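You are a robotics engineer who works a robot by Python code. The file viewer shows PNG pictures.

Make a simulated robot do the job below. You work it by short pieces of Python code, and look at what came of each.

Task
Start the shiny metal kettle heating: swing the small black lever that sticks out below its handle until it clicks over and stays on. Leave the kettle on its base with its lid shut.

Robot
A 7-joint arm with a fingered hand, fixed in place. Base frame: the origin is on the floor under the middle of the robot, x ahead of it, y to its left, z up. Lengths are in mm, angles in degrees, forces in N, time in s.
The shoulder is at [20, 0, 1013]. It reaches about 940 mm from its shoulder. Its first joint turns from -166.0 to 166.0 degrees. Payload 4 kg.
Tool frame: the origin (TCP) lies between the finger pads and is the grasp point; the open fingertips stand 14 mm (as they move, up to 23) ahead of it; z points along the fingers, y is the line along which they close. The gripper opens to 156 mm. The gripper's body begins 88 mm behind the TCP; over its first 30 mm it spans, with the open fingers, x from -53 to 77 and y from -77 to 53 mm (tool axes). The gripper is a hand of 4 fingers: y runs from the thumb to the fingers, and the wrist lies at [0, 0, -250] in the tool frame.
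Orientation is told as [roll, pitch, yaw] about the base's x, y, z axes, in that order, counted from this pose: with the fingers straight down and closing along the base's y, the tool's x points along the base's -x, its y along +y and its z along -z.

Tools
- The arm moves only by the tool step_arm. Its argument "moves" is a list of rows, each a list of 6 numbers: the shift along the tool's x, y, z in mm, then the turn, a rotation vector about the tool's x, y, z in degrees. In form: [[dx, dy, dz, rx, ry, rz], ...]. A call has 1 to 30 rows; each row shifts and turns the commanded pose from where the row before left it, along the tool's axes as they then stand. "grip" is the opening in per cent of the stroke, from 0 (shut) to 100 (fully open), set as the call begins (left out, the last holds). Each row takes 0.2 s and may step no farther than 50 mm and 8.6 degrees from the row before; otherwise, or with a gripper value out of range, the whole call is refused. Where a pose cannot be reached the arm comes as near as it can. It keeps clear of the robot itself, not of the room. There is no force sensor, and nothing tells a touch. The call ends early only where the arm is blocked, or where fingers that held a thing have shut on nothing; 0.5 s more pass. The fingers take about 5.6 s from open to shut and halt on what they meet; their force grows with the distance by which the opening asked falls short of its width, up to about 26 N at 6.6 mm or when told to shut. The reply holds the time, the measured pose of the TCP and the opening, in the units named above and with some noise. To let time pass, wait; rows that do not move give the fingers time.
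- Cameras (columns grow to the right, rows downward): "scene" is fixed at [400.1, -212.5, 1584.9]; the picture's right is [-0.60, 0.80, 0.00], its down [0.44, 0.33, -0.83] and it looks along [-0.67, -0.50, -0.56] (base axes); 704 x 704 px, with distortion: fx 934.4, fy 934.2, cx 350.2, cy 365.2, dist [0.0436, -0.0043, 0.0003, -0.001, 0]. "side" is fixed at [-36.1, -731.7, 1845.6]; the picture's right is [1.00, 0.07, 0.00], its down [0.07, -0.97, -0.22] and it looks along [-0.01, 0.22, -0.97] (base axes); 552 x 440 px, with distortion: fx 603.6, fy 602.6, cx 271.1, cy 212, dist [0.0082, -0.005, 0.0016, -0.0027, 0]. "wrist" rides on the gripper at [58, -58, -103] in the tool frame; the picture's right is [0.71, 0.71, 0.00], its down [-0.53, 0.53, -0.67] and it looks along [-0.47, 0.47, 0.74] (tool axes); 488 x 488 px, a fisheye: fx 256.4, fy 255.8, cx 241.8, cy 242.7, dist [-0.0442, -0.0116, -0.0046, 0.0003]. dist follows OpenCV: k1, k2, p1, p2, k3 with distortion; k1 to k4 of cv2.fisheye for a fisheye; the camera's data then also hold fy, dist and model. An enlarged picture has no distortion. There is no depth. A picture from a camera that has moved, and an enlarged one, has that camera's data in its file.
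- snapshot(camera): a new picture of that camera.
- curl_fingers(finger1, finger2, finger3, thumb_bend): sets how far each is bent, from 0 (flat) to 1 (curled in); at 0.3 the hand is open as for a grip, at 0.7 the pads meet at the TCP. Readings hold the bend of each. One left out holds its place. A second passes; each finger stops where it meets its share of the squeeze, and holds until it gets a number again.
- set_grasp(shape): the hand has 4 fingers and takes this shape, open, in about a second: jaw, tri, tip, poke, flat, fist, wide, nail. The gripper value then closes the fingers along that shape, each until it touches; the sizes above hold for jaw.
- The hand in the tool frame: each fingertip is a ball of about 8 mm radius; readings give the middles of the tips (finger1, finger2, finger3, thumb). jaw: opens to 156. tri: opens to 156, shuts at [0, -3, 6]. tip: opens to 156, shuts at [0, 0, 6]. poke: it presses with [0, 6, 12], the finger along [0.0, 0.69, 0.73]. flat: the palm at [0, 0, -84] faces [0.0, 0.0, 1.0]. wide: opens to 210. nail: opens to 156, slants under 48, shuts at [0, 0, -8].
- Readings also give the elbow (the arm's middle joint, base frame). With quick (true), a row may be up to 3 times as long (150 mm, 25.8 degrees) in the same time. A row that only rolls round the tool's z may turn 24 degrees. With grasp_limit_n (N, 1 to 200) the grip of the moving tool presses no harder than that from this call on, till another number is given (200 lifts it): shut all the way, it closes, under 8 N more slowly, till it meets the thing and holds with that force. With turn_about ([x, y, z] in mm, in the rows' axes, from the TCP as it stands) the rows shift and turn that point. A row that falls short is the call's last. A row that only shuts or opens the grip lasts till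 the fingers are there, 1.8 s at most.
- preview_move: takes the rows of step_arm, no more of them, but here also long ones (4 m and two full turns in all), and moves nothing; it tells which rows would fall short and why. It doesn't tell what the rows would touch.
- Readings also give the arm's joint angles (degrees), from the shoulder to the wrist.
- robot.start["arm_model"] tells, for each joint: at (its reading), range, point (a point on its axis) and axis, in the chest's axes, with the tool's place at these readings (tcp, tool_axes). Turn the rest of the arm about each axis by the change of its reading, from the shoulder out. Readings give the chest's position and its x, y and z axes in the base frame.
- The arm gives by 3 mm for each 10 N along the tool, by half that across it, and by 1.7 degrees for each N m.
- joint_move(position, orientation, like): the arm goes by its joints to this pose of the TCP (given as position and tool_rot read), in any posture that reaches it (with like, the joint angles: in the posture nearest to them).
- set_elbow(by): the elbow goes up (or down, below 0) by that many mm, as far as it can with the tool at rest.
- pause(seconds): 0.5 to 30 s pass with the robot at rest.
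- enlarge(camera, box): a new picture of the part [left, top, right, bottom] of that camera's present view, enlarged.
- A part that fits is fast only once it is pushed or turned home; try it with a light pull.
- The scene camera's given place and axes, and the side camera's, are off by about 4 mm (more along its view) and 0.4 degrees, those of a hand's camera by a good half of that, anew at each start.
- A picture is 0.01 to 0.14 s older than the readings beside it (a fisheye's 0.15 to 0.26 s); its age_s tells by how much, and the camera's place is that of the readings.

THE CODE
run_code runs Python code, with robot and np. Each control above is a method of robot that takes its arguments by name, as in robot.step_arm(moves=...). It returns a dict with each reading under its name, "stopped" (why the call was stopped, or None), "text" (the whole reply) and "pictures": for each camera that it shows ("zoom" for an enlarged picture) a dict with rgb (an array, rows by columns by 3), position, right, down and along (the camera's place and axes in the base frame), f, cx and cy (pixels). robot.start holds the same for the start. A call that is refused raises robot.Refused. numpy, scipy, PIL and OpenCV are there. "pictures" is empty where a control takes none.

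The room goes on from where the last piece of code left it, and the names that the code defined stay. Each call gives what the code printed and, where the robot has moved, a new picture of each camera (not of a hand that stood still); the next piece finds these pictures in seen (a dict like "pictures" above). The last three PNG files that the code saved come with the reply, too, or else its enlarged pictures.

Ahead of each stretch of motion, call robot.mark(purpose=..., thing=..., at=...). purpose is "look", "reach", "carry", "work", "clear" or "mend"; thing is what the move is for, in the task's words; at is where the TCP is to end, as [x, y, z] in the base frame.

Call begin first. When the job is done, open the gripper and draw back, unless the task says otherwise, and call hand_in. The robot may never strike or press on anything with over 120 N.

Request:
begin()

```text
The code runs in /workdir/runs/start0.
time: 0.0
position: [-158.0, -377.1, 1171.8]
tool_rot: [0.0, 0.0, -0.1]
finger_gap: 156.1
shape: jaw
bend: [0.3, 0.3, 0.3, 0.3]
fingertips: [[85.6, 0.1, 5.5], [-0.3, 86.2, 5.2], [-87.0, -0.1, 6.3], [-0.2, -86.4, 6.0]]
joint angles: [1.8, -28.4, -82.8, 77.9, 150.9, -103.9, -1.3]
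elbow: [-127.8, -28.6, 1303.4]
chest position: [-0.9, 0.5, 1013.6]
chest axes: [[1.0, 0.0, 0.0], [0.0, 1.0, 0.0], [0.0, 0.0, 1.0]]
at 0 s; pictures: scene, wrist, side
```

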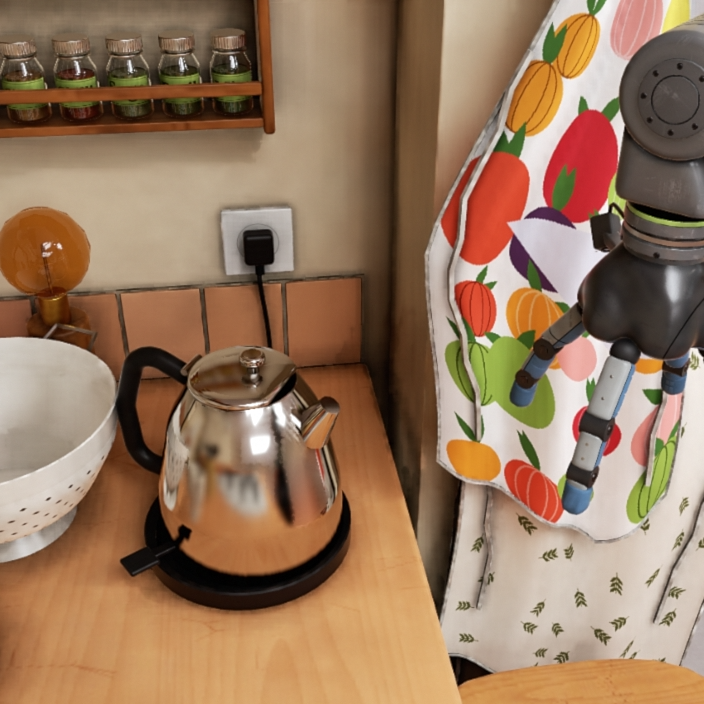

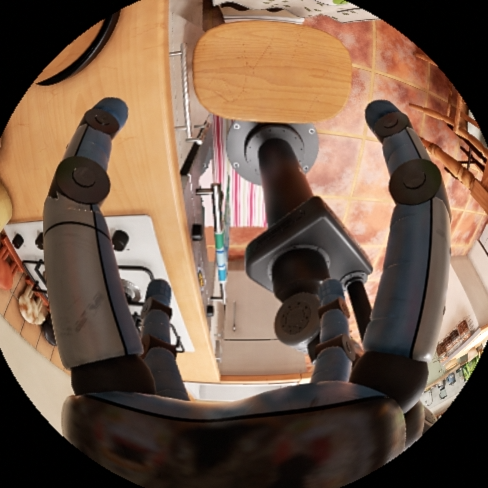

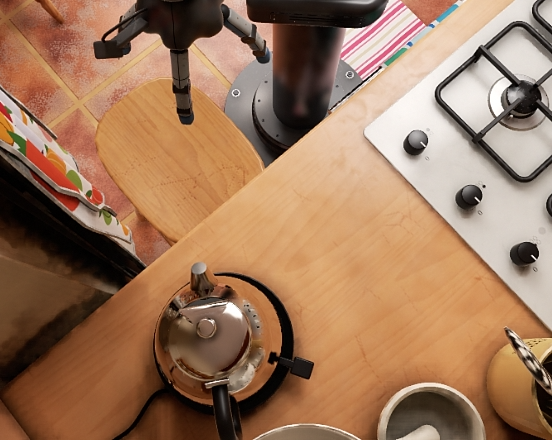

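```python
print(robot.start.keys())
print(robot.start['arm_model'])
for k,p in robot.start['pictures'].items():
    print(k,{a:b for a,b in p.items() if a!='rgb'})
z1=robot.enlarge(camera='scene',box=[100,490,220,610])
z2=robot.enlarge(camera='side',box=[250,325,330,405])
z3=robot.enlarge(camera='scene',box=[80,320,380,620])
for z in (z1,z2,z3):
    print({a:b for a,b in z['pictures']['zoom'].items() if a!='rgb'}, z['pictures']['zoom']['rgb'].shape)
```

```text
dict_keys(['stopped', 'text', 'time', 'position', 'tool_rot', 'finger_gap', 'shape', 'bend', 'fingertips', 'joint angles', 'elbow', 'chest position', 'chest axes', 'pictures', 'arm_model'])
{'at': [1.84, -28.42, -82.77, 77.94, 150.86, -103.92, -1.26], 'range': [[-164.0, 164.0], [-84.0, 118.0], [-147.0, 147.0], [2.0, 147.0], [-164.0, 164.0], [-115.0, 55.0], [-172.0, 172.0]], 'point': [[20.0, 0.0, -164.7], [20.0, 0.0, 0.0], [-26.5, 1.5, 85.9], [-132.0, -32.1, 288.7], [-152.5, -136.9, 348.5], [-158.1, -377.2, 408.5], [-158.1, -377.3, 338.5]], 'axis': [[0.0, 0.0, -1.0], [0.0321, 0.9995, 0.0], [-0.4757, 0.0153, 0.8795], [0.876, 0.0979, 0.4722], [-0.0222, -0.9699, 0.2423], [-0.9997, 0.023, 0.0003], [-0.0004, -0.0017, -1.0]], 'slides': [False, False, False, False, False, False, False], 'tcp': [-158.2, -377.6, 158.2], 'tool_axes': [[-1.0, 0.001, 0.0004], [0.001, 1.0, -0.0017], [-0.0004, -0.0017, -1.0]]}
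scene {'position': array([ 400.1, -212.5, 1584.9]), 'right': array([-0.5998,  0.8002,  0.    ]), 'down': array([ 0.4446,  0.3333, -0.8314]), 'along': array([-0.6653, -0.4987, -0.5556]), 'f': 934.4, 'cx': 350.2, 'cy': 365.2, 'fy': 934.2, 'dist': array([ 0.0436, -0.0043,  0.0003, -0.001 ,  0.    ]), 'model': 'radial', 'age_s': 0.059}
wrist {'position': array([-217.4, -435. , 1274.7]), 'right': array([-7.062e-01,  7.080e-01,  2.000e-04]), 'down': array([0.5275, 0.5259, 0.6672]), 'along': array([ 0.4723,  0.4712, -0.7449]), 'f': 256.4, 'cx': 241.8, 'cy': 242.7, 'fy': 255.8, 'dist': array([-0.0442, -0.0116, -0.0046,  0.0003]), 'model': 'fisheye', 'age_s': 0.155}
side {'position': array([ -36.1, -731.7, 1845.6]), 'right': array([0.9978, 0.0669, 0.    ]), 'down': array([ 0.0652, -0.9724, -0.224 ]), 'along': array([-0.015 ,  0.2235, -0.9746]), 'f': 603.6, 'cx': 271.1, 'cy': 212.0, 'fy': 602.6, 'dist': array([ 0.0082, -0.005 ,  0.0016, -0.0027,  0.    ]), 'model': 'radial', 'age_s': 0.053}
{'position': array([ 400.1, -212.5, 1584.9]), 'right': array([-0.5998,  0.8002,  0.    ]), 'down': array([ 0.4446,  0.3333, -0.8314]), 'along': array([-0.6653, -0.4987, -0.5556]), 'f': 5503.3, 'cx': 1466.7, 'cy': -731.8, 'age_s': 0.059} (704, 704, 3)
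{'position': array([ -36.1, -731.7, 1845.6]), 'right': array([0.9978, 0.0669, 0.    ]), 'down': array([ 0.0652, -0.9724, -0.224 ]), 'along': array([-0.015 ,  0.2235, -0.9746]), 'f': 3342.9, 'cx': 170.7, 'cy': -625.9, 'age_s': 0.053} (443, 552, 3)
{'position': array([ 400.1, -212.5, 1584.9]), 'right': array([-0.5998,  0.8002,  0.    ]), 'down': array([ 0.4446,  0.3333, -0.8314]), 'along': array([-0.6653, -0.4987, -0.5556]), 'f': 2198.3, 'cx': 633.2, 'cy': 106.3, 'age_s': 0.059} (704, 704, 3)
at 0 s; pictures: 002_zoom.png, 003_zoom.png, 004_zoom.png
```

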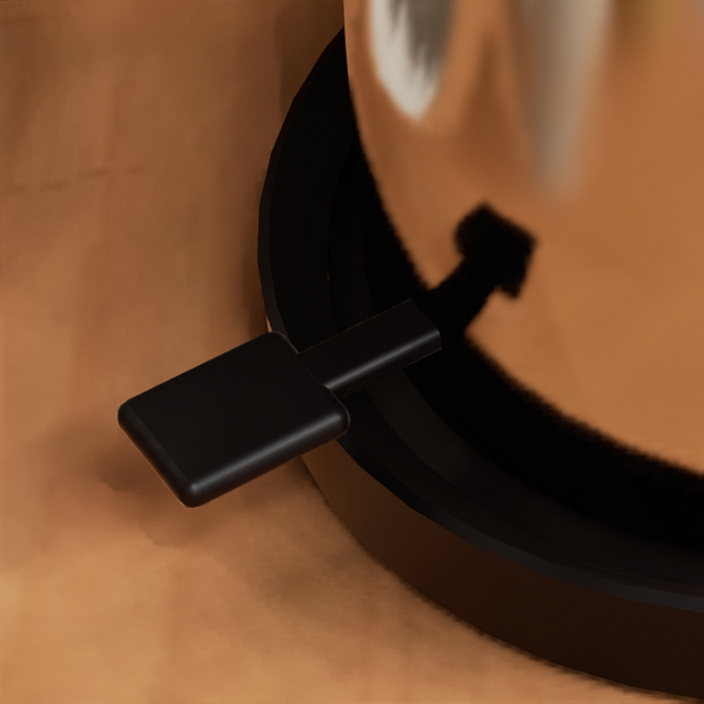

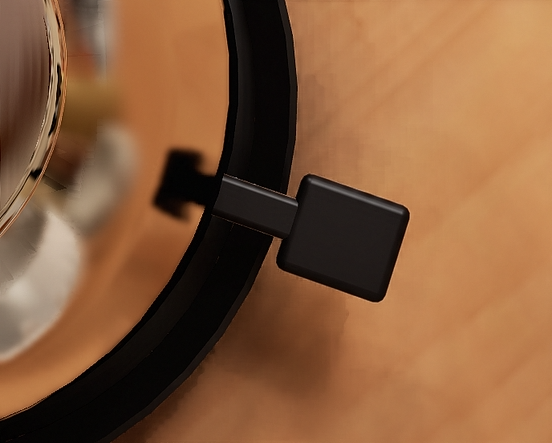

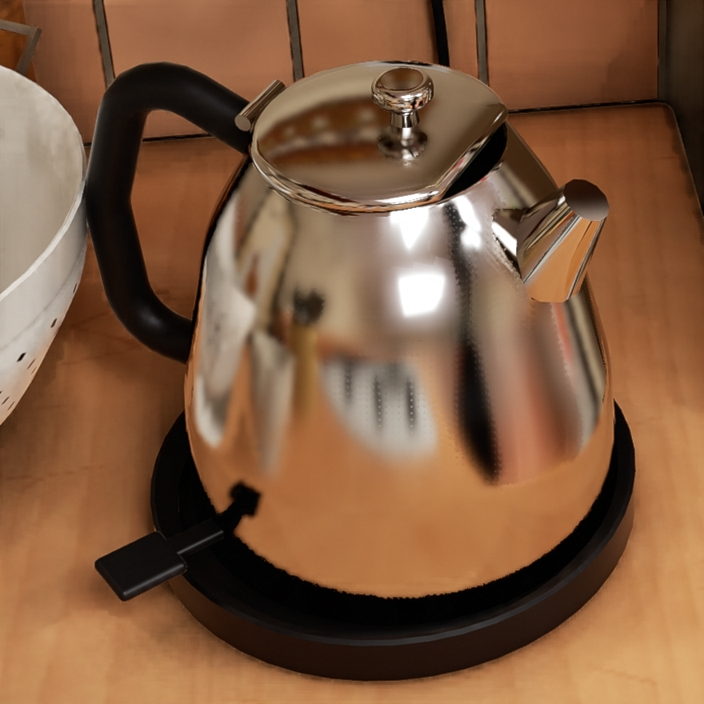

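```python
import cv2
def ray(p,u,v):
    if 'dist' in p:
        K=np.array([[p['f'],0,p['cx']],[0,p['fy'],p['cy']],[0,0,1.]])
        pts=np.array([[[u,v]]],float)
        if p['model']=='fisheye': x,y=cv2.fisheye.undistortPoints(pts,K,np.array(p['dist']))[0,0]
        else: x,y=cv2.undistortPoints(pts,K,np.array(p['dist']))[0,0]
    else:
        x=(u-p['cx'])/p['f'];y=(v-p['cy'])/p['f']
    d=x*np.array(p['right'])+y*np.array(p['down'])+np.array(p['along'])
    return np.array(p['position'],float),d/np.linalg.norm(d)
def tri(*rs):
    A=np.zeros((3,3));b=np.zeros(3)
    for o,d in rs:
        M=np.eye(3)-np.outer(d,d);A+=M;b+=M@o
    X=np.linalg.solve(A,b)
    return X,[round(float(np.linalg.norm(np.cross(X-o,d))),1) for o,d in rs]
def onz(r,z):
    o,d=r;return o+d*(z-o[2])/d[2]
def proj(p,X):
    X=np.atleast_2d(X)-p['position']
    c=np.stack([X@p['right'],X@p['down'],X@p['along']],1)
    if 'dist' in p:
        K=np.array([[p['f'],0,p['cx']],[0,p['fy'],p['cy']],[0,0,1.]])
        if p['model']=='fisheye': return cv2.fisheye.projectPoints(c[None],np.zeros(3),np.zeros(3),K,np.array(p['dist']))[0][0]
        return cv2.projectPoints(c,np.zeros(3),np.zeros(3),K,np.array(p['dist']))[0][:,0]
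    return np.stack([c[:,0]/c[:,2]*p['f']+p['cx'],c[:,1]/c[:,2]*p['f']+p['cy']],1)
np.set_printoptions(precision=1,suppress=True)
Z1=z1['pictures']['zoom'];Z2=z2['pictures']['zoom'];Z3=z3['pictures']['zoom']
S0=robot.start['pictures']['scene'];D0=robot.start['pictures']['side'];W0=robot.start['pictures']['wrist']
for n,a,b in [('in-y',(275,335),(281,264)),('out-y',(123,410),(379,296)),('out+y',(191,487),(405,210)),('in+y',(342,408),(309,179)),('stem root +y',(438,331),(224,178)),('stem root -y',(412,300),(213,212)),('stem end +y',(328,387),(298,201)),('stem end -y',(301,354),(288,236))]:
    print(n,*tri(ray(Z1,*a),ray(Z2,*b)))
print('knob',*tri(ray(Z3,402,80),ray(D0,206,327)))
print('spout',*tri(ray(Z3,586,199),ray(D0,199,268)))
z4=robot.enlarge(camera='side',box=[130,240,330,440])
z5=robot.enlarge(camera='side',box=[230,200,552,440])
z6=robot.enlarge(camera='scene',box=[0,300,404,704])
```

```text
in-y [  -5.2 -760.7  938. ] [0.1, 0.1]
out-y [  21.1 -767.3  938.3] [0.2, 0.2]
out+y [  26.7 -745.   939.4] [0.2, 0.2]
in+y [   0.7 -738.5  939.7] [0.2, 0.2]
stem root +y [ -21.6 -739.8  938.4] [0.2, 0.2]
stem root -y [ -24.1 -748.5  938.3] [0.3, 0.3]
stem end +y [  -1.7 -744.4  938.9] [0.1, 0.1]
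stem end -y [  -4.  -753.3  939.1] [0.3, 0.3]
knob [-114.3 -709.5 1122.8] [0.1, 0.1]
spout [-133.9 -635.9 1086.8] [0.4, 0.4]
at 0 s; pictures: 005_zoom.png, 006_zoom.png, 007_zoom.png
```

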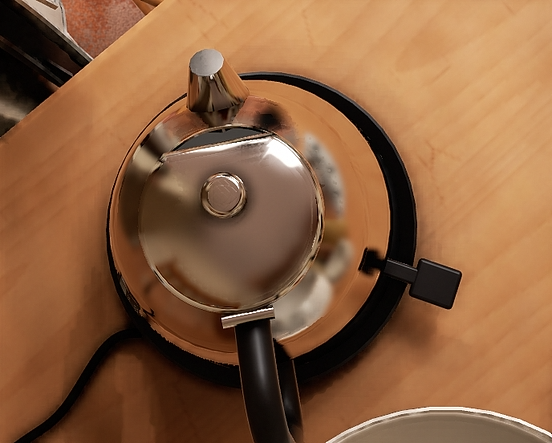

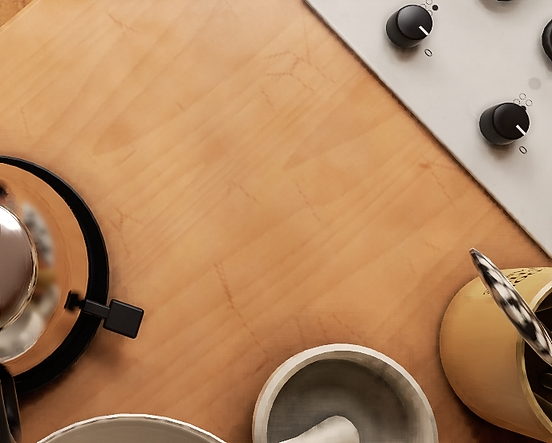

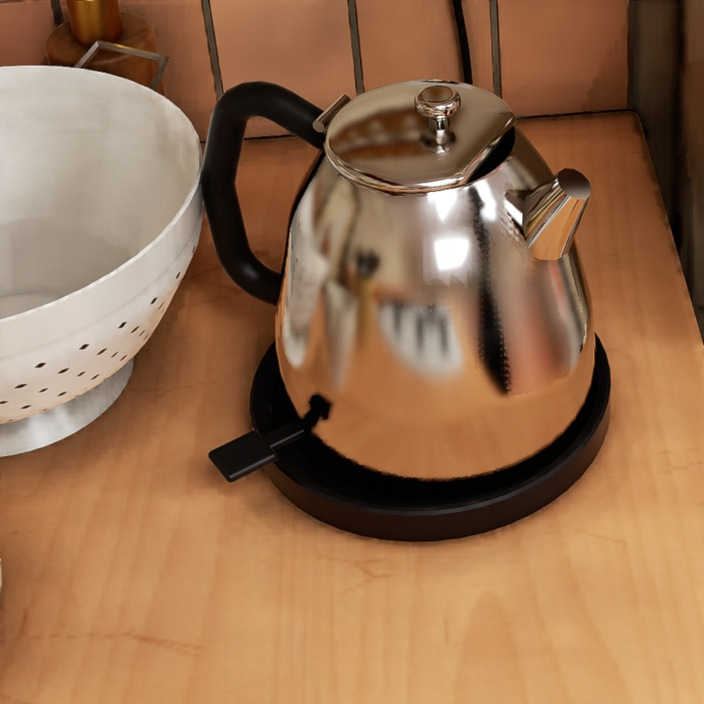

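```python
Z4=z4['pictures']['zoom'];Z5=z5['pictures']['zoom'];Z6=z6['pictures']['zoom']
from scipy.optimize import least_squares
def fitcircle(obs,x0):
    def res(x):
        return [np.linalg.norm(onz(ray(p,u,v),x[2])[:2]-x[:2])-x[3] for p,u,v in obs]
    r=least_squares(res,x0);return r.x,np.array(r.fun)
# base ring's top outer edge
print('base',*fitcircle([(Z4,416,225),(Z4,400,150),(Z4,340,90),(Z4,270,72),(Z4,380,333),(Z4,320,378),(Z4,200,381),(Z3,151,490),(Z3,270,620),(Z3,390,641),(Z3,520,610),(Z3,600,550),(Z3,634,470)],[-110,-720,920,110]))
print('colander',*fitcircle([(Z4,440,407),(Z4,330,440),(Z4,550,429),(Z5,222,440),(Z6,30,66),(Z6,150,88),(Z6,203,160),(Z6,160,242),(Z6,80,292),(Z6,0,322)],[-20,-950,1050,130]))
# counter edge
for z in (890,900,910):
    a=onz(ray(S0,370,372),z);b=onz(ray(S0,455,690),z);c=onz(ray(D0,100,308),z);d=onz(ray(D0,300,142),z)
    n=np.cross(b-a,[0,0,1]);n/=np.linalg.norm(n);print(z,a,b,c,d,(c-a)@n,(d-a)@n)
print('corner',*tri(ray(Z6,633,112),ray(D0,3,392)))
print('scratch',*tri(ray(Z6,370,572),ray(Z5,125,218)))
for z in (950,980): print('mortar',[onz(ray(Z5,*q),z) for q in [(343,344),(253,425),(438,440)]])
for z in (1000,1100,1200): print('crock',[onz(ray(Z5,*q),z) for q in [(441,340),(473,250)]])
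z7=robot.enlarge(camera='scene',box=[0,504,200,704])
z8=robot.enlarge(camera='scene',box=[464,180,704,540])
z9=robot.enlarge(camera='wrist',box=[0,20,200,320])
```

```text
base [-108.5 -723.9  923.5  105.7] [-0.6  1.7  0.5 -1.4  0.6  0.2  0.7 -0.8 -2.2  0.5  1.2  0.6 -1. ]
colander [  22.4 -943.9 1041.3  127.2] [-1.4 -1.2  1.7 -0.2 -0.3  0.4  0.9  1.4 -0.8 -0.3]
890 [-434.8 -805.5  890. ] [ -76.8 -455.   890. ] [-307.  -684.1  890. ] [ -10.7 -389.4  890. ] 2.6259649932185214 -0.503052233867292
900 [-422.7 -797.   900. ] [ -70.  -451.5  900. ] [-304.2 -684.6  900. ] [ -10.9 -393.   900. ] 2.655844722248479 -0.4404284986936734
910 [-410.7 -788.5  910. ] [ -63.1 -448.   910. ] [-301.4 -685.1  910. ] [ -11.2 -396.6  910. ] 2.685724451278423 -0.37780476352009246
corner [-433.7 -816.7  898.4] [1.4, 1.4]
scratch [   8.5 -665.3  902.5] [0.9, 0.9]
mortar [array([ 194.3, -761. ,  950. ]), array([ 121. , -830.2,  950. ]), array([ 272.5, -831.7,  950. ])]
mortar [array([ 186.6, -760. ,  980. ]), array([ 115.7, -826.9,  980. ]), array([ 262.2, -828.3,  980. ])]
crock [array([ 258.6, -751.1, 1000. ]), array([ 285.2, -679.4, 1000. ])]
crock [array([ 223.7, -748.8, 1100. ]), array([ 247.2, -685.6, 1100. ])]
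crock [array([ 188.9, -746.5, 1200. ]), array([ 209.2, -691.7, 1200. ])]
at 0 s; pictures: 008_zoom.png, 009_zoom.png, 010_zoom.png
```

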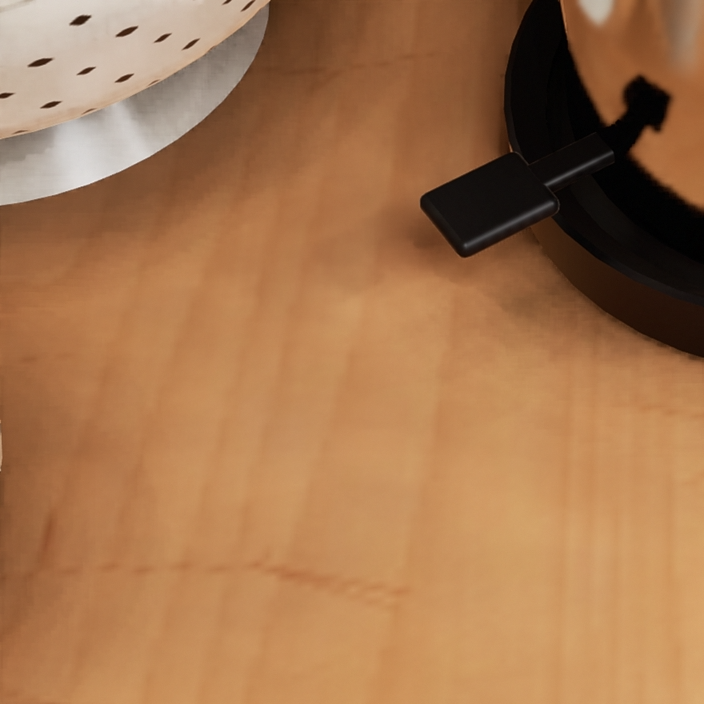

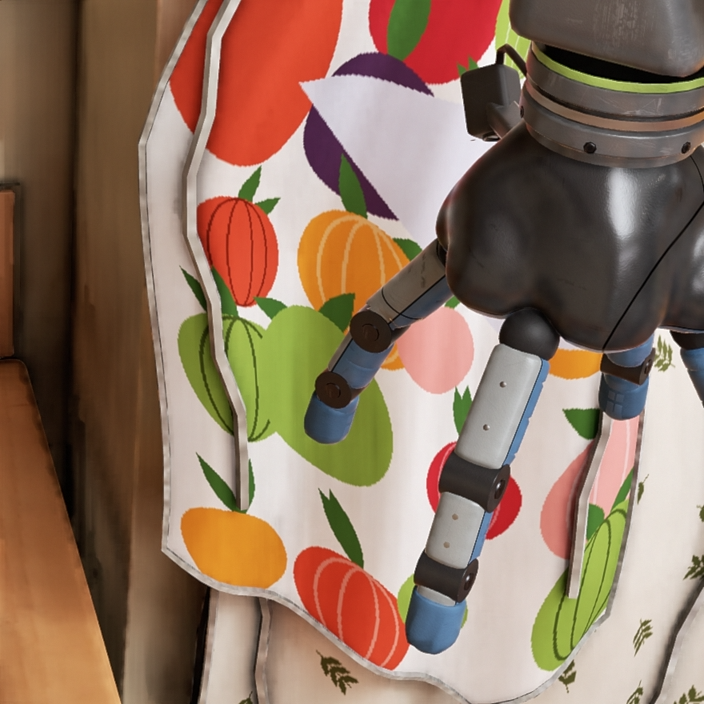

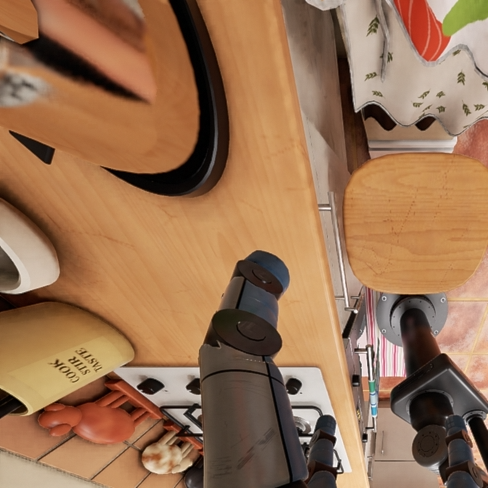

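```python
robot.mark(purpose='reach',thing='small black lever of the kettle',at=[15,-752,975])
r=robot.set_grasp(shape='poke')
print(r['text'])
z10=robot.enlarge(camera='scene',box=[464,240,704,540])
z11=robot.enlarge(camera='side',box=[80,0,290,160])
```

```text
time: 1.6
position: [-158.0, -377.1, 1171.9]
tool_rot: [0.0, 0.0, -0.1]
finger_gap: 0.0
shape: poke
bend: [0.77, 0.76, 0.77, 0.93]
fingertips: [[20.7, 0.1, -31.6], [-0.3, 22.2, -28.7], [-21.8, 0.1, -31.0], [0.5, 3.0, 4.2]]
joint angles: [1.8, -28.4, -82.8, 77.9, 150.9, -103.9, -1.3]
elbow: [-127.8, -28.6, 1303.4]
chest position: [-0.9, 0.5, 1013.6]
chest axes: [[1.0, 0.0, 0.0], [0.0, 1.0, 0.0], [0.0, 0.0, 1.0]]
at 2 s; pictures: scene, wrist, side, 012_zoom.png, 013_zoom.png
```

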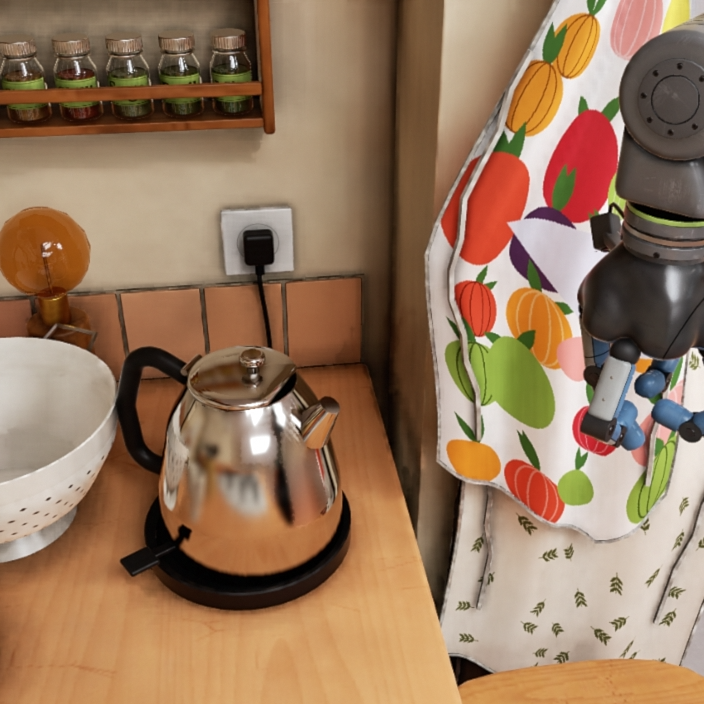

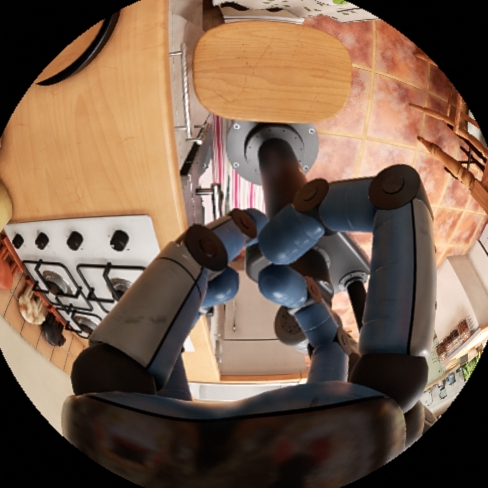

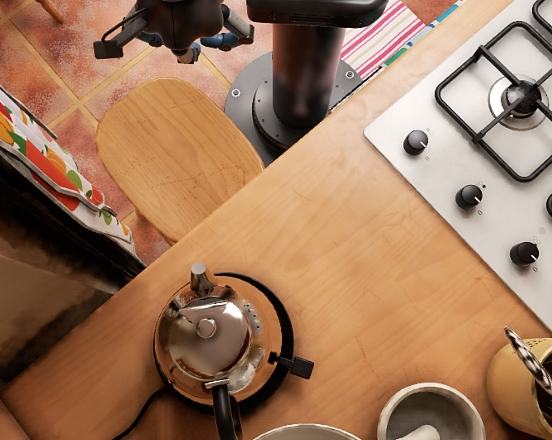

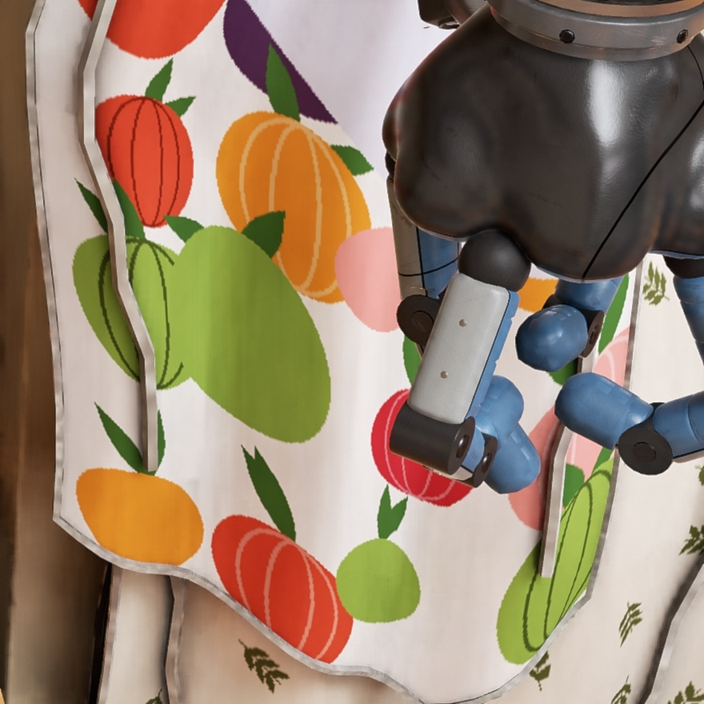

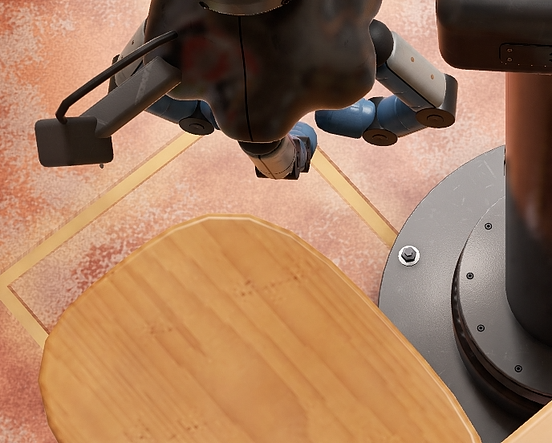

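```python
from scipy.spatial.transform import Rotation as Ro
Z10=z10['pictures']['zoom'];Z11=z11['pictures']['zoom']
R00=np.diag([-1.,1,-1])
def Rof(rpy): return Ro.from_euler('xyz',rpy,degrees=True).as_matrix()@R00
def rpyof(R): return Ro.from_matrix(R@R00.T).as_euler('xyz',degrees=True)
P=np.array(r['position']);R=Rof(r['tool_rot'])
for n,a,b in [('f3 mid',(431,438),(437,102)),('f3 dist',(462,462),(380,122)),('f3 tip',(495,405),(332,116)),('thumb tip',(515,467),(302,138)),('thumb mid',(420,320),(278,165))]:
    X,e=tri(ray(Z10,*a),ray(Z11,*b));print(n,R.T@(X-P),e)
X,e=tri(ray(z8['pictures']['zoom'],492,102),ray(Z11,73,143));print('cam',R.T@(X-P),e)
# kettle profile from silhouette rays: for each z, the min distance of silhouette rays from axis
C=np.array([-109.5,-724.])
sil=[(250,160),(220,205),(204,260),(194,320),(185,380),(188,440),(205,495)]
sil2=[(508,122),(545,170),(590,290),(607,350),(614,410),(610,460),(590,510)]
for z in range(930,1110,15):
    print(z,[round(min(np.linalg.norm(onz(ray(Z3,*q),z)[:2]-C) for q in s)) for s in (sil,sil2)])
```

```text
f3 mid [-69.3   1.1 -37.2] [0.6, 0.6]
f3 dist [-42.2   2.7 -12.6] [0.3, 0.3]
f3 tip [-20.5   1.4 -19.6] [1.3, 1.3]
thumb tip [-2.6  6.3 12.8] [0.9, 0.9]
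thumb mid [ -1.6 -30.5 -27.9] [0.9, 0.9]
cam [  65.3  -65.  -106.8] [0.6, 0.6]
930 [84, 94]
945 [87, 95]
960 [87, 96]
975 [86, 93]
990 [84, 91]
1005 [79, 86]
1020 [78, 86]
1035 [71, 88]
1050 [67, 77]
1065 [59, 70]
1080 [49, 60]
1095 [48, 54]
at 2 s; pictures: none, as the robot has not moved
```

```python
from PIL import Image
def overlay(p,pts,name,rad=8,crop=None,scale=1):
    im=np.ascontiguousarray(p['rgb'].copy())
    im=cv2.resize(im,None,fx=scale,fy=scale,interpolation=cv2.INTER_CUBIC)
    for X in pts:
        u=(proj(p,X)[0]+.5)*scale-.5;rr=rad*p['f']/((X-p['position'])@p['along'])*scale
        cv2.circle(im,(int(round(u[0])),int(round(u[1]))),int(rr),(0,255,0),1);cv2.circle(im,(int(round(u[0])),int(round(u[1]))),2,(255,0,0),-1)
    if crop: im=im[crop[1]*scale:crop[3]*scale,crop[0]*scale:crop[2]*scale]
    Image.fromarray(im).save(name)
tips=[P+R@np.array(t) for t in r['fingertips']]
overlay(Z10,tips,'a.png',crop=[370,250,704,540],scale=2)
overlay(Z11,tips,'b.png',crop=[120,20,470,220],scale=2)
zw=robot.enlarge(camera='wrist',box=[170,160,340,330])['pictures']['zoom']
overlay(zw,tips,'c.png')
```

```text
at 2 s; pictures: a.png, b.png, c.png
```

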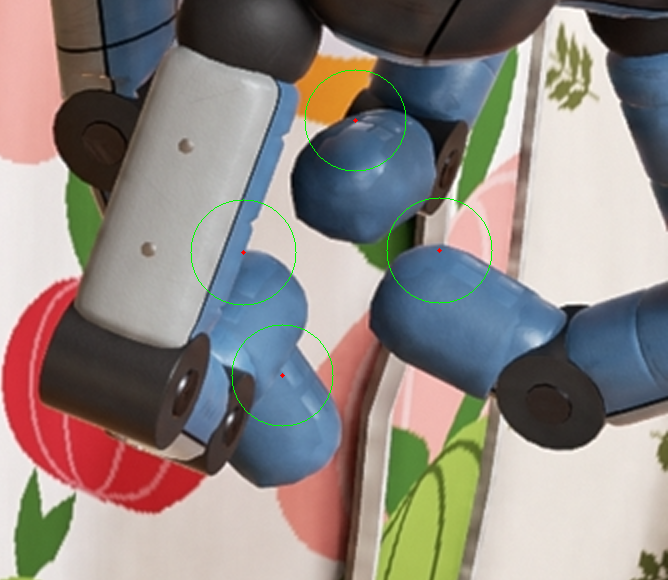

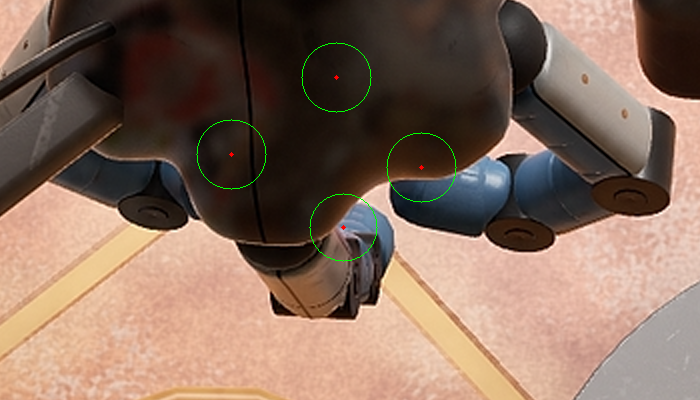

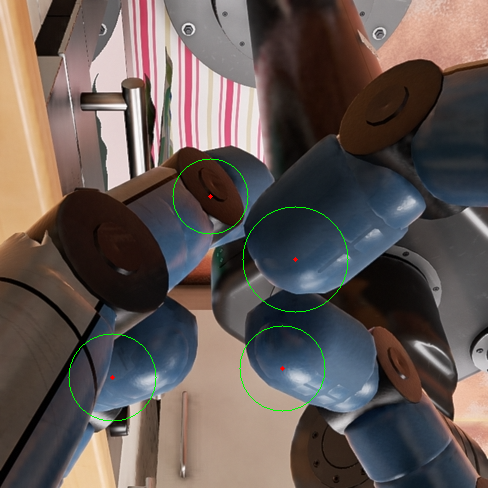

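```python
tips0=[P+R@np.array(t) for t in robot.start['fingertips']]
overlay(z8['pictures']['zoom'],tips0,'a.png',crop=[280,340,704,690],scale=2)
overlay(D0,tips0,'b.png',crop=[80,0,290,140],scale=4)
overlay(W0,tips0,'c.png',scale=2)
AM=robot.start['arm_model'];CH=np.array([0,0,1013.4])
def fk(q):
    T=np.eye(4);pts=[]
    for i in range(7):
        a=np.array(AM['axis'][i]);p=np.array(AM['point'][i])
        pts.append(T[:3,:3]@p+T[:3,3]+CH)
        Rr=Ro.from_rotvec(a/np.linalg.norm(a)*np.radians(q[i]-AM['at'][i])).as_matrix()
        M=np.eye(4);M[:3,:3]=Rr;M[:3,3]=p-Rr@p;T=T@M
    return T[:3,:3]@np.array(AM['tcp'])+T[:3,3]+CH,T[:3,:3]@np.array(AM['tool_axes']).T,pts
# hand spheres (tool frame)
H=[]
def seg(n,a,b,ra,k=4):
    for t in np.linspace(0,1,k): H.append((n,np.array(a)*(1-t)+np.array(b)*t,ra))
for n,d in (('f1',np.array([1.,0,0])),('f2',np.array([0,1.,0])),('f3',np.array([-1.,0,0]))):
    ez=np.array([0,0,1.])
    seg(n,42*d-90*ez,69*d-40*ez,13);seg(n,69*d-40*ez,42*d-19*ez,12,3);seg(n,42*d-19*ez,20*d-28*ez,11,2)
seg('th',[0,-42,-90],[0,-32,-32],13);seg('th',[0,-32,-32],[0,-12,-8],11,3)
seg('cam',[55,-75,-108],[75,-55,-108],20,3);seg('cam',[65,-65,-120],[30,-30,-160],15)
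seg('palm',[0,0,-120],[0,0,-135],58,2);seg('wrist',[0,0,-170],[0,0,-260],55)
HP=np.array([h[1] for h in H]);HR=np.array([h[2] for h in H])
KC=np.array([-111,-722.]);DZ=7
kz=np.array([900,923,924,935,950,965,980,1000,1030,1060,1085,1100,1125])+DZ;kr=np.array([107,107,90,92,94,94,92,88,80,68,56,50,15])
zz=np.arange(kz[0],kz[-1],2.);rr=np.interp(zz,kz,kr)
def clear(Pt,Rt):
    X=Pt+HP@Rt.T;out={}
    def rev(c,zz,rr):
        rho=np.linalg.norm(X[:,:2]-c,axis=1)
        return np.min(np.hypot(np.maximum(rho[:,None]-rr[None],0),X[:,2:3]-zz[None]),1)-HR
    def put(n,d): i=np.argmin(d);out[n]=(round(float(d[i])),H[i][0])
    put('kettle',rev(KC,zz,rr))
    put('spout',np.linalg.norm(X-[-132,-640,1080],axis=1)-HR-22)
    cz=np.arange(900,1042,3.);put('colander',rev(np.array([22,-944.]),cz+DZ,np.interp(cz,[900,930,980,1041],[70,75,112,130])))
    cz=np.arange(900,990,5.);put('mortar',rev(np.array([190,-835.]),cz,cz*0+78))
    cz=np.arange(900,1250,5.);put('crock',rev(np.array([320,-750.]),cz,cz*0+120))
    put('counter',X[:,2]-HR-900-DZ)
    return out
TIP=np.array([0,2,5.])
L=np.array([14,-753.7,939+DZ])
def ori(yaw,tilt,az):
    ax=np.cross([0,0,1],[np.cos(np.radians(az)),np.sin(np.radians(az)),0])
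    return Ro.from_rotvec(ax*np.radians(tilt)).as_matrix()@Rof([0,0,yaw])
res=[]
for yaw in range(-180,180,15):
    best=[]
    for tilt in (15,20,25,30,35,40):
        for az in range(0,121,15):
            Rt=ori(yaw,tilt,az);Pt=L+[0,0,8-18]-Rt@TIP
            c=clear(Pt,Rt);c2=clear(Pt+[0,0,25],Rt);w=np.linalg.norm(Pt-250*Rt[:,2]-[20,0,1013])
            if w<675: best.append((min(v[0] for v in list(c.values())+list(c2.values())),yaw,tilt,az,round(w),c))
    best.sort(key=lambda b:-b[0]);print(best[0])
```

```text
(-13, -180, 25, 75, 666, {'kettle': (-12, 'f3'), 'spout': (91, 'palm'), 'colander': (16, 'f2'), 'mortar': (52, 'f1'), 'crock': (99, 'cam'), 'counter': (24, 'th')})
(-11, -165, 40, 45, 656, {'kettle': (-11, 'f3'), 'spout': (129, 'f3'), 'colander': (27, 'f2'), 'mortar': (49, 'f2'), 'crock': (46, 'wrist'), 'counter': (11, 'f1')})
(1, -150, 40, 45, 656, {'kettle': (1, 'f3'), 'spout': (135, 'palm'), 'colander': (38, 'f2'), 'mortar': (37, 'f2'), 'crock': (46, 'wrist'), 'counter': (7, 'f1')})
(9, -135, 35, 45, 669, {'kettle': (9, 'th'), 'spout': (129, 'palm'), 'colander': (38, 'f3'), 'mortar': (31, 'f2'), 'crock': (51, 'wrist'), 'counter': (13, 'f1')})
(7, -120, 40, 45, 657, {'kettle': (7, 'th'), 'spout': (131, 'cam'), 'colander': (29, 'f3'), 'mortar': (29, 'f2'), 'crock': (46, 'wrist'), 'counter': (8, 'f1')})
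(5, -105, 40, 45, 657, {'kettle': (5, 'th'), 'spout': (108, 'cam'), 'colander': (22, 'f3'), 'mortar': (34, 'f2'), 'crock': (46, 'wrist'), 'counter': (13, 'f1')})
(6, -90, 40, 45, 658, {'kettle': (6, 'th'), 'spout': (90, 'cam'), 'colander': (20, 'f3'), 'mortar': (44, 'f2'), 'crock': (46, 'wrist'), 'counter': (17, 'f1')})
(7, -75, 40, 45, 658, {'kettle': (7, 'f1'), 'spout': (80, 'cam'), 'colander': (25, 'f3'), 'mortar': (49, 'f3'), 'crock': (45, 'wrist'), 'counter': (13, 'f2')})
(7, -60, 40, 45, 659, {'kettle': (7, 'f1'), 'spout': (80, 'cam'), 'colander': (35, 'f3'), 'mortar': (36, 'f3'), 'crock': (45, 'wrist'), 'counter': (9, 'f2')})
(-5, -45, 40, 45, 659, {'kettle': (-5, 'f1'), 'spout': (80, 'cam'), 'colander': (49, 'f3'), 'mortar': (29, 'f3'), 'crock': (45, 'wrist'), 'counter': (7, 'f2')})
(-13, -30, 35, 45, 672, {'kettle': (-12, 'f1'), 'spout': (87, 'cam'), 'colander': (53, 'th'), 'mortar': (27, 'f3'), 'crock': (49, 'wrist'), 'counter': (14, 'f2')})
(-13, -15, 35, 45, 672, {'kettle': (-12, 'f1'), 'spout': (106, 'cam'), 'colander': (49, 'cam'), 'mortar': (31, 'f3'), 'crock': (48, 'wrist'), 'counter': (17, 'f2')})
(-13, 0, 30, 60, 664, {'kettle': (-13, 'f1'), 'spout': (111, 'palm'), 'colander': (36, 'cam'), 'mortar': (45, 'f3'), 'crock': (88, 'wrist'), 'counter': (20, 'f2')})
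(-9, 15, 40, 45, 660, {'kettle': (-9, 'f1'), 'spout': (132, 'f1'), 'colander': (29, 'cam'), 'mortar': (55, 'f3'), 'crock': (43, 'wrist'), 'counter': (13, 'f3')})
(5, 30, 40, 45, 660, {'kettle': (5, 'f1'), 'spout': (137, 'palm'), 'colander': (22, 'cam'), 'mortar': (55, 'palm'), 'crock': (42, 'wrist'), 'counter': (8, 'f3')})
(-2, 45, 40, 45, 660, {'kettle': (-2, 'f2'), 'spout': (133, 'f2'), 'colander': (22, 'cam'), 'mortar': (52, 'th'), 'crock': (42, 'wrist'), 'counter': (6, 'f3')})
(-12, 60, 40, 45, 659, {'kettle': (-12, 'f2'), 'spout': (124, 'f2'), 'colander': (22, 'cam'), 'mortar': (41, 'cam'), 'crock': (42, 'wrist'), 'counter': (7, 'f3')})
(-12, 75, 40, 45, 659, {'kettle': (-12, 'f2'), 'spout': (121, 'f2'), 'colander': (21, 'f1'), 'mortar': (25, 'cam'), 'crock': (42, 'wrist'), 'counter': (11, 'f3')})
(-13, 90, 25, 75, 668, {'kettle': (-12, 'f2'), 'spout': (94, 'palm'), 'colander': (14, 'f1'), 'mortar': (57, 'cam'), 'crock': (76, 'cam'), 'counter': (21, 'f3')})
(-9, 105, 40, 45, 658, {'kettle': (-9, 'f2'), 'spout': (132, 'f2'), 'colander': (27, 'f1'), 'mortar': (7, 'cam'), 'crock': (33, 'cam'), 'counter': (20, 'th')})
(4, 120, 40, 45, 657, {'kettle': (4, 'f2'), 'spout': (138, 'palm'), 'colander': (38, 'f1'), 'mortar': (7, 'cam'), 'crock': (33, 'cam'), 'counter': (19, 'th')})
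(-2, 135, 40, 45, 657, {'kettle': (-2, 'f3'), 'spout': (133, 'f3'), 'colander': (41, 'f2'), 'mortar': (20, 'cam'), 'crock': (33, 'cam'), 'counter': (19, 'th')})
(-12, 150, 35, 45, 669, {'kettle': (-12, 'f3'), 'spout': (121, 'f3'), 'colander': (26, 'f2'), 'mortar': (27, 'f1'), 'crock': (42, 'cam'), 'counter': (21, 'th')})
(-12, 165, 40, 45, 656, {'kettle': (-12, 'f3'), 'spout': (119, 'f3'), 'colander': (23, 'f2'), 'mortar': (33, 'f1'), 'crock': (45, 'wrist'), 'counter': (20, 'th')})
at 2 s; pictures: a.png, b.png, c.png
```

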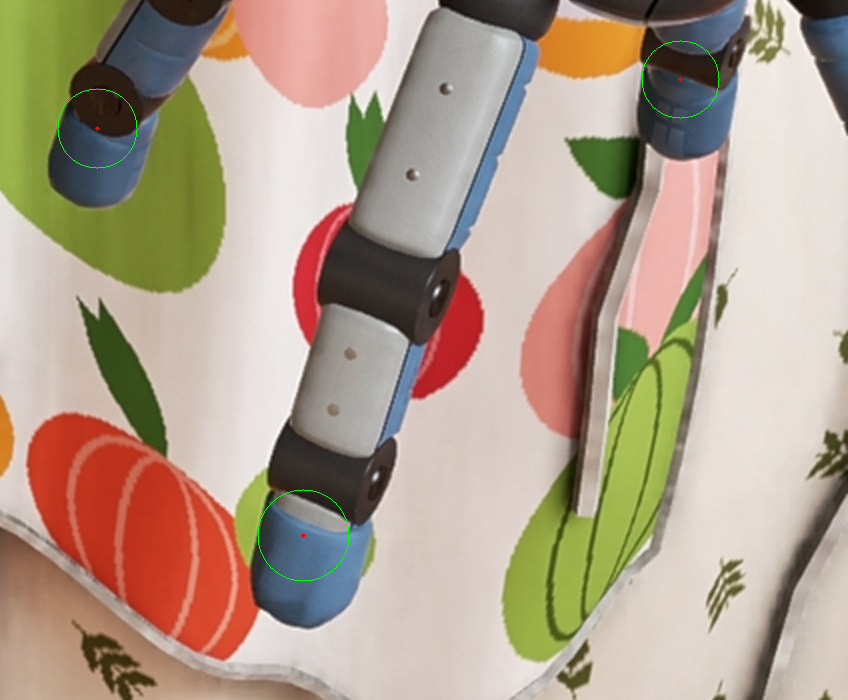

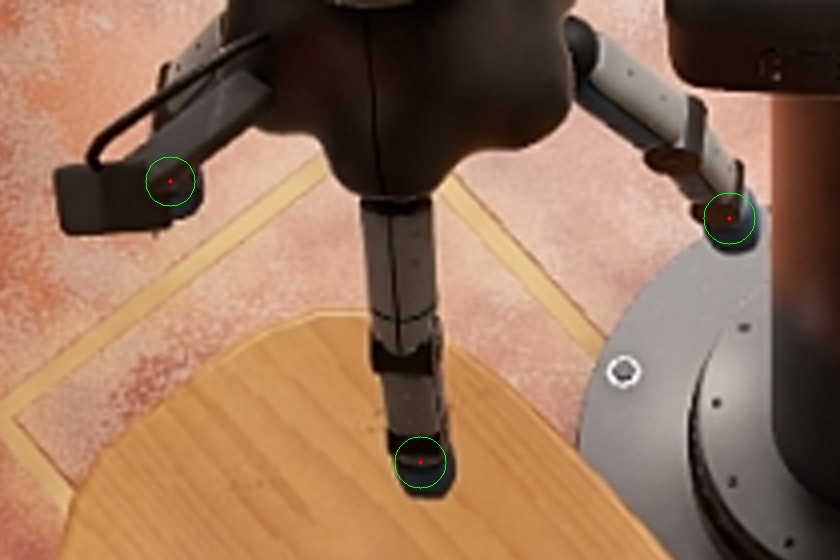

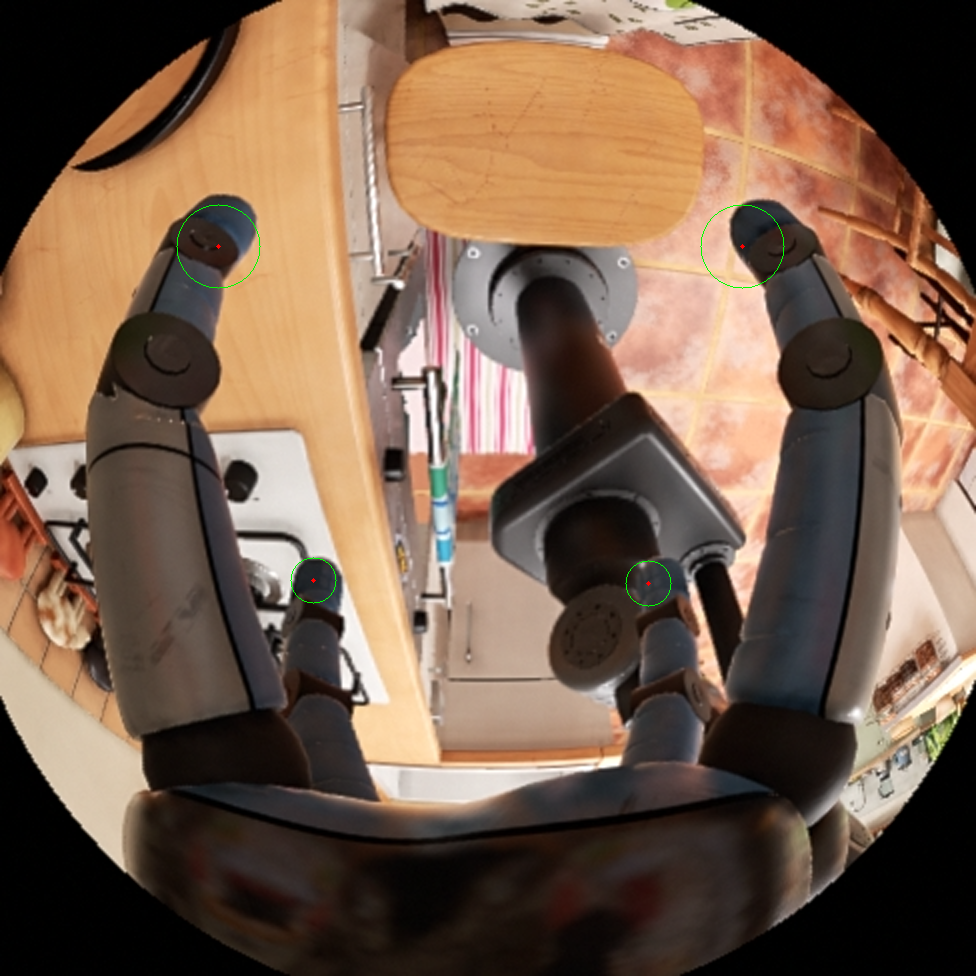

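```python
kz=np.array([900,923,924,935,950,962,975,990,1005,1020,1035,1050,1065,1080,1098,1125])+DZ
kr=np.array([107,107,88,91,92,92,90.5,88,84,81,76,71,64,56,51,15])
zz=np.arange(kz[0],kz[-1],2.);rr=np.interp(zz,kz,kr)
U=np.array([0.970,-0.243,0]);V=np.array([0.243,0.970,0])
PC=np.array([10.8,-752.9,939+DZ]);L=PC+5*U
for yaw in range(-150,-45,10):
    best=[]
    for tilt in range(28,53,3):
        for az in range(25,70,5):
            Rt=ori(yaw,tilt,az);Pt=L+[0,0,8-16]-Rt@TIP
            c=clear(Pt,Rt);c2=clear(Pt+[0,0,20],Rt);w=np.linalg.norm(Pt+[0,0,30]-250*Rt[:,2]-[20,0,1013])
            if w<672: best.append((min(v[0] for v in list(c.values())+list(c2.values())),yaw,tilt,az,round(w),c))
    best.sort(key=lambda b:-b[0]);print(best[0])
def rows_to(P0,R0,poses):
    rows=[]
    for P1,R1 in poses:
        rows.append(list(R0.T@(P1-P0))+list(Ro.from_matrix(R0.T@R1).as_rotvec(degrees=True)));P0,R0=P1,R1
    return [[float(x) for x in q] for q in rows]
for o in [(-80,40,45),(-130,37,45)]:
    Rt=ori(*o);Pt=L+[0,0,8]-Rt@TIP
    pv=robot.preview_move(moves=rows_to(P,R,[(Pt+[30,60,70],Rt),(Pt+[0,0,25],Rt),(Pt-[0,0,18],Rt)]))
    print(o,pv)
```

```text
(6, -150, 40, 45, 663, {'kettle': (6, 'f3'), 'spout': (136, 'palm'), 'colander': (37, 'f2'), 'mortar': (35, 'f2'), 'crock': (44, 'wrist'), 'counter': (9, 'f1')})
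(12, -140, 37, 45, 671, {'kettle': (14, 'f3'), 'spout': (132, 'palm'), 'colander': (43, 'f3'), 'mortar': (31, 'f2'), 'crock': (47, 'wrist'), 'counter': (12, 'f1')})
(12, -130, 37, 45, 671, {'kettle': (12, 'th'), 'spout': (132, 'palm'), 'colander': (34, 'f3'), 'mortar': (28, 'f2'), 'crock': (47, 'wrist'), 'counter': (13, 'f1')})
(10, -120, 37, 45, 672, {'kettle': (10, 'th'), 'spout': (127, 'cam'), 'colander': (26, 'f3'), 'mortar': (27, 'f2'), 'crock': (47, 'wrist'), 'counter': (14, 'f1')})
(11, -110, 43, 40, 669, {'kettle': (13, 'th'), 'spout': (123, 'cam'), 'colander': (22, 'f3'), 'mortar': (28, 'f2'), 'crock': (27, 'wrist'), 'counter': (11, 'f1')})
(13, -100, 43, 40, 670, {'kettle': (13, 'th'), 'spout': (110, 'cam'), 'colander': (20, 'f3'), 'mortar': (33, 'f2'), 'crock': (27, 'wrist'), 'counter': (15, 'f1')})
(14, -90, 43, 40, 670, {'kettle': (14, 'th'), 'spout': (99, 'cam'), 'colander': (20, 'f3'), 'mortar': (41, 'f2'), 'crock': (27, 'wrist'), 'counter': (16, 'f2')})
(11, -80, 40, 45, 665, {'kettle': (11, 'f1'), 'spout': (83, 'cam'), 'colander': (22, 'f3'), 'mortar': (51, 'f2'), 'crock': (44, 'wrist'), 'counter': (16, 'f2')})
(9, -70, 40, 45, 665, {'kettle': (9, 'f1'), 'spout': (80, 'cam'), 'colander': (27, 'f3'), 'mortar': (43, 'f3'), 'crock': (44, 'wrist'), 'counter': (13, 'f2')})
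(10, -60, 40, 45, 666, {'kettle': (10, 'f1'), 'spout': (81, 'cam'), 'colander': (34, 'f3'), 'mortar': (35, 'f3'), 'crock': (43, 'wrist'), 'counter': (11, 'f2')})
(5, -50, 43, 40, 671, {'kettle': (7, 'f1'), 'spout': (91, 'cam'), 'colander': (44, 'f3'), 'mortar': (26, 'f3'), 'crock': (26, 'wrist'), 'counter': (5, 'f2')})
(-80, 40, 45) {'stopped': None, 'text': 'every row is in reach\nfingertips at the last pose, as now bent (base frame): [[25.0, -720.0, 957.0], [48.0, -739.0, 952.0], [36.0, -758.0, 973.0], [17.0, -754.0, 936.0]]', 'every row is in reach': '', 'fingertips at the last pose, as now bent (base frame)': [[25.0, -720.0, 957.0], [48.0, -739.0, 952.0], [36.0, -758.0, 973.0], [17.0, -754.0, 936.0]], 'pictures': {}}
(-130, 37, 45) {'stopped': None, 'text': 'every row is in reach\nfingertips at the last pose, as now bent (base frame): [[40.0, -725.0, 952.0], [45.0, -753.0, 962.0], [19.0, -752.0, 978.0], [17.0, -755.0, 937.0]]', 'every row is in reach': '', 'fingertips at the last pose, as now bent (base frame)': [[40.0, -725.0, 952.0], [45.0, -753.0, 962.0], [19.0, -752.0, 978.0], [17.0, -755.0, 937.0]], 'pictures': {}}
at 2 s; pictures: scene, wrist, side
```

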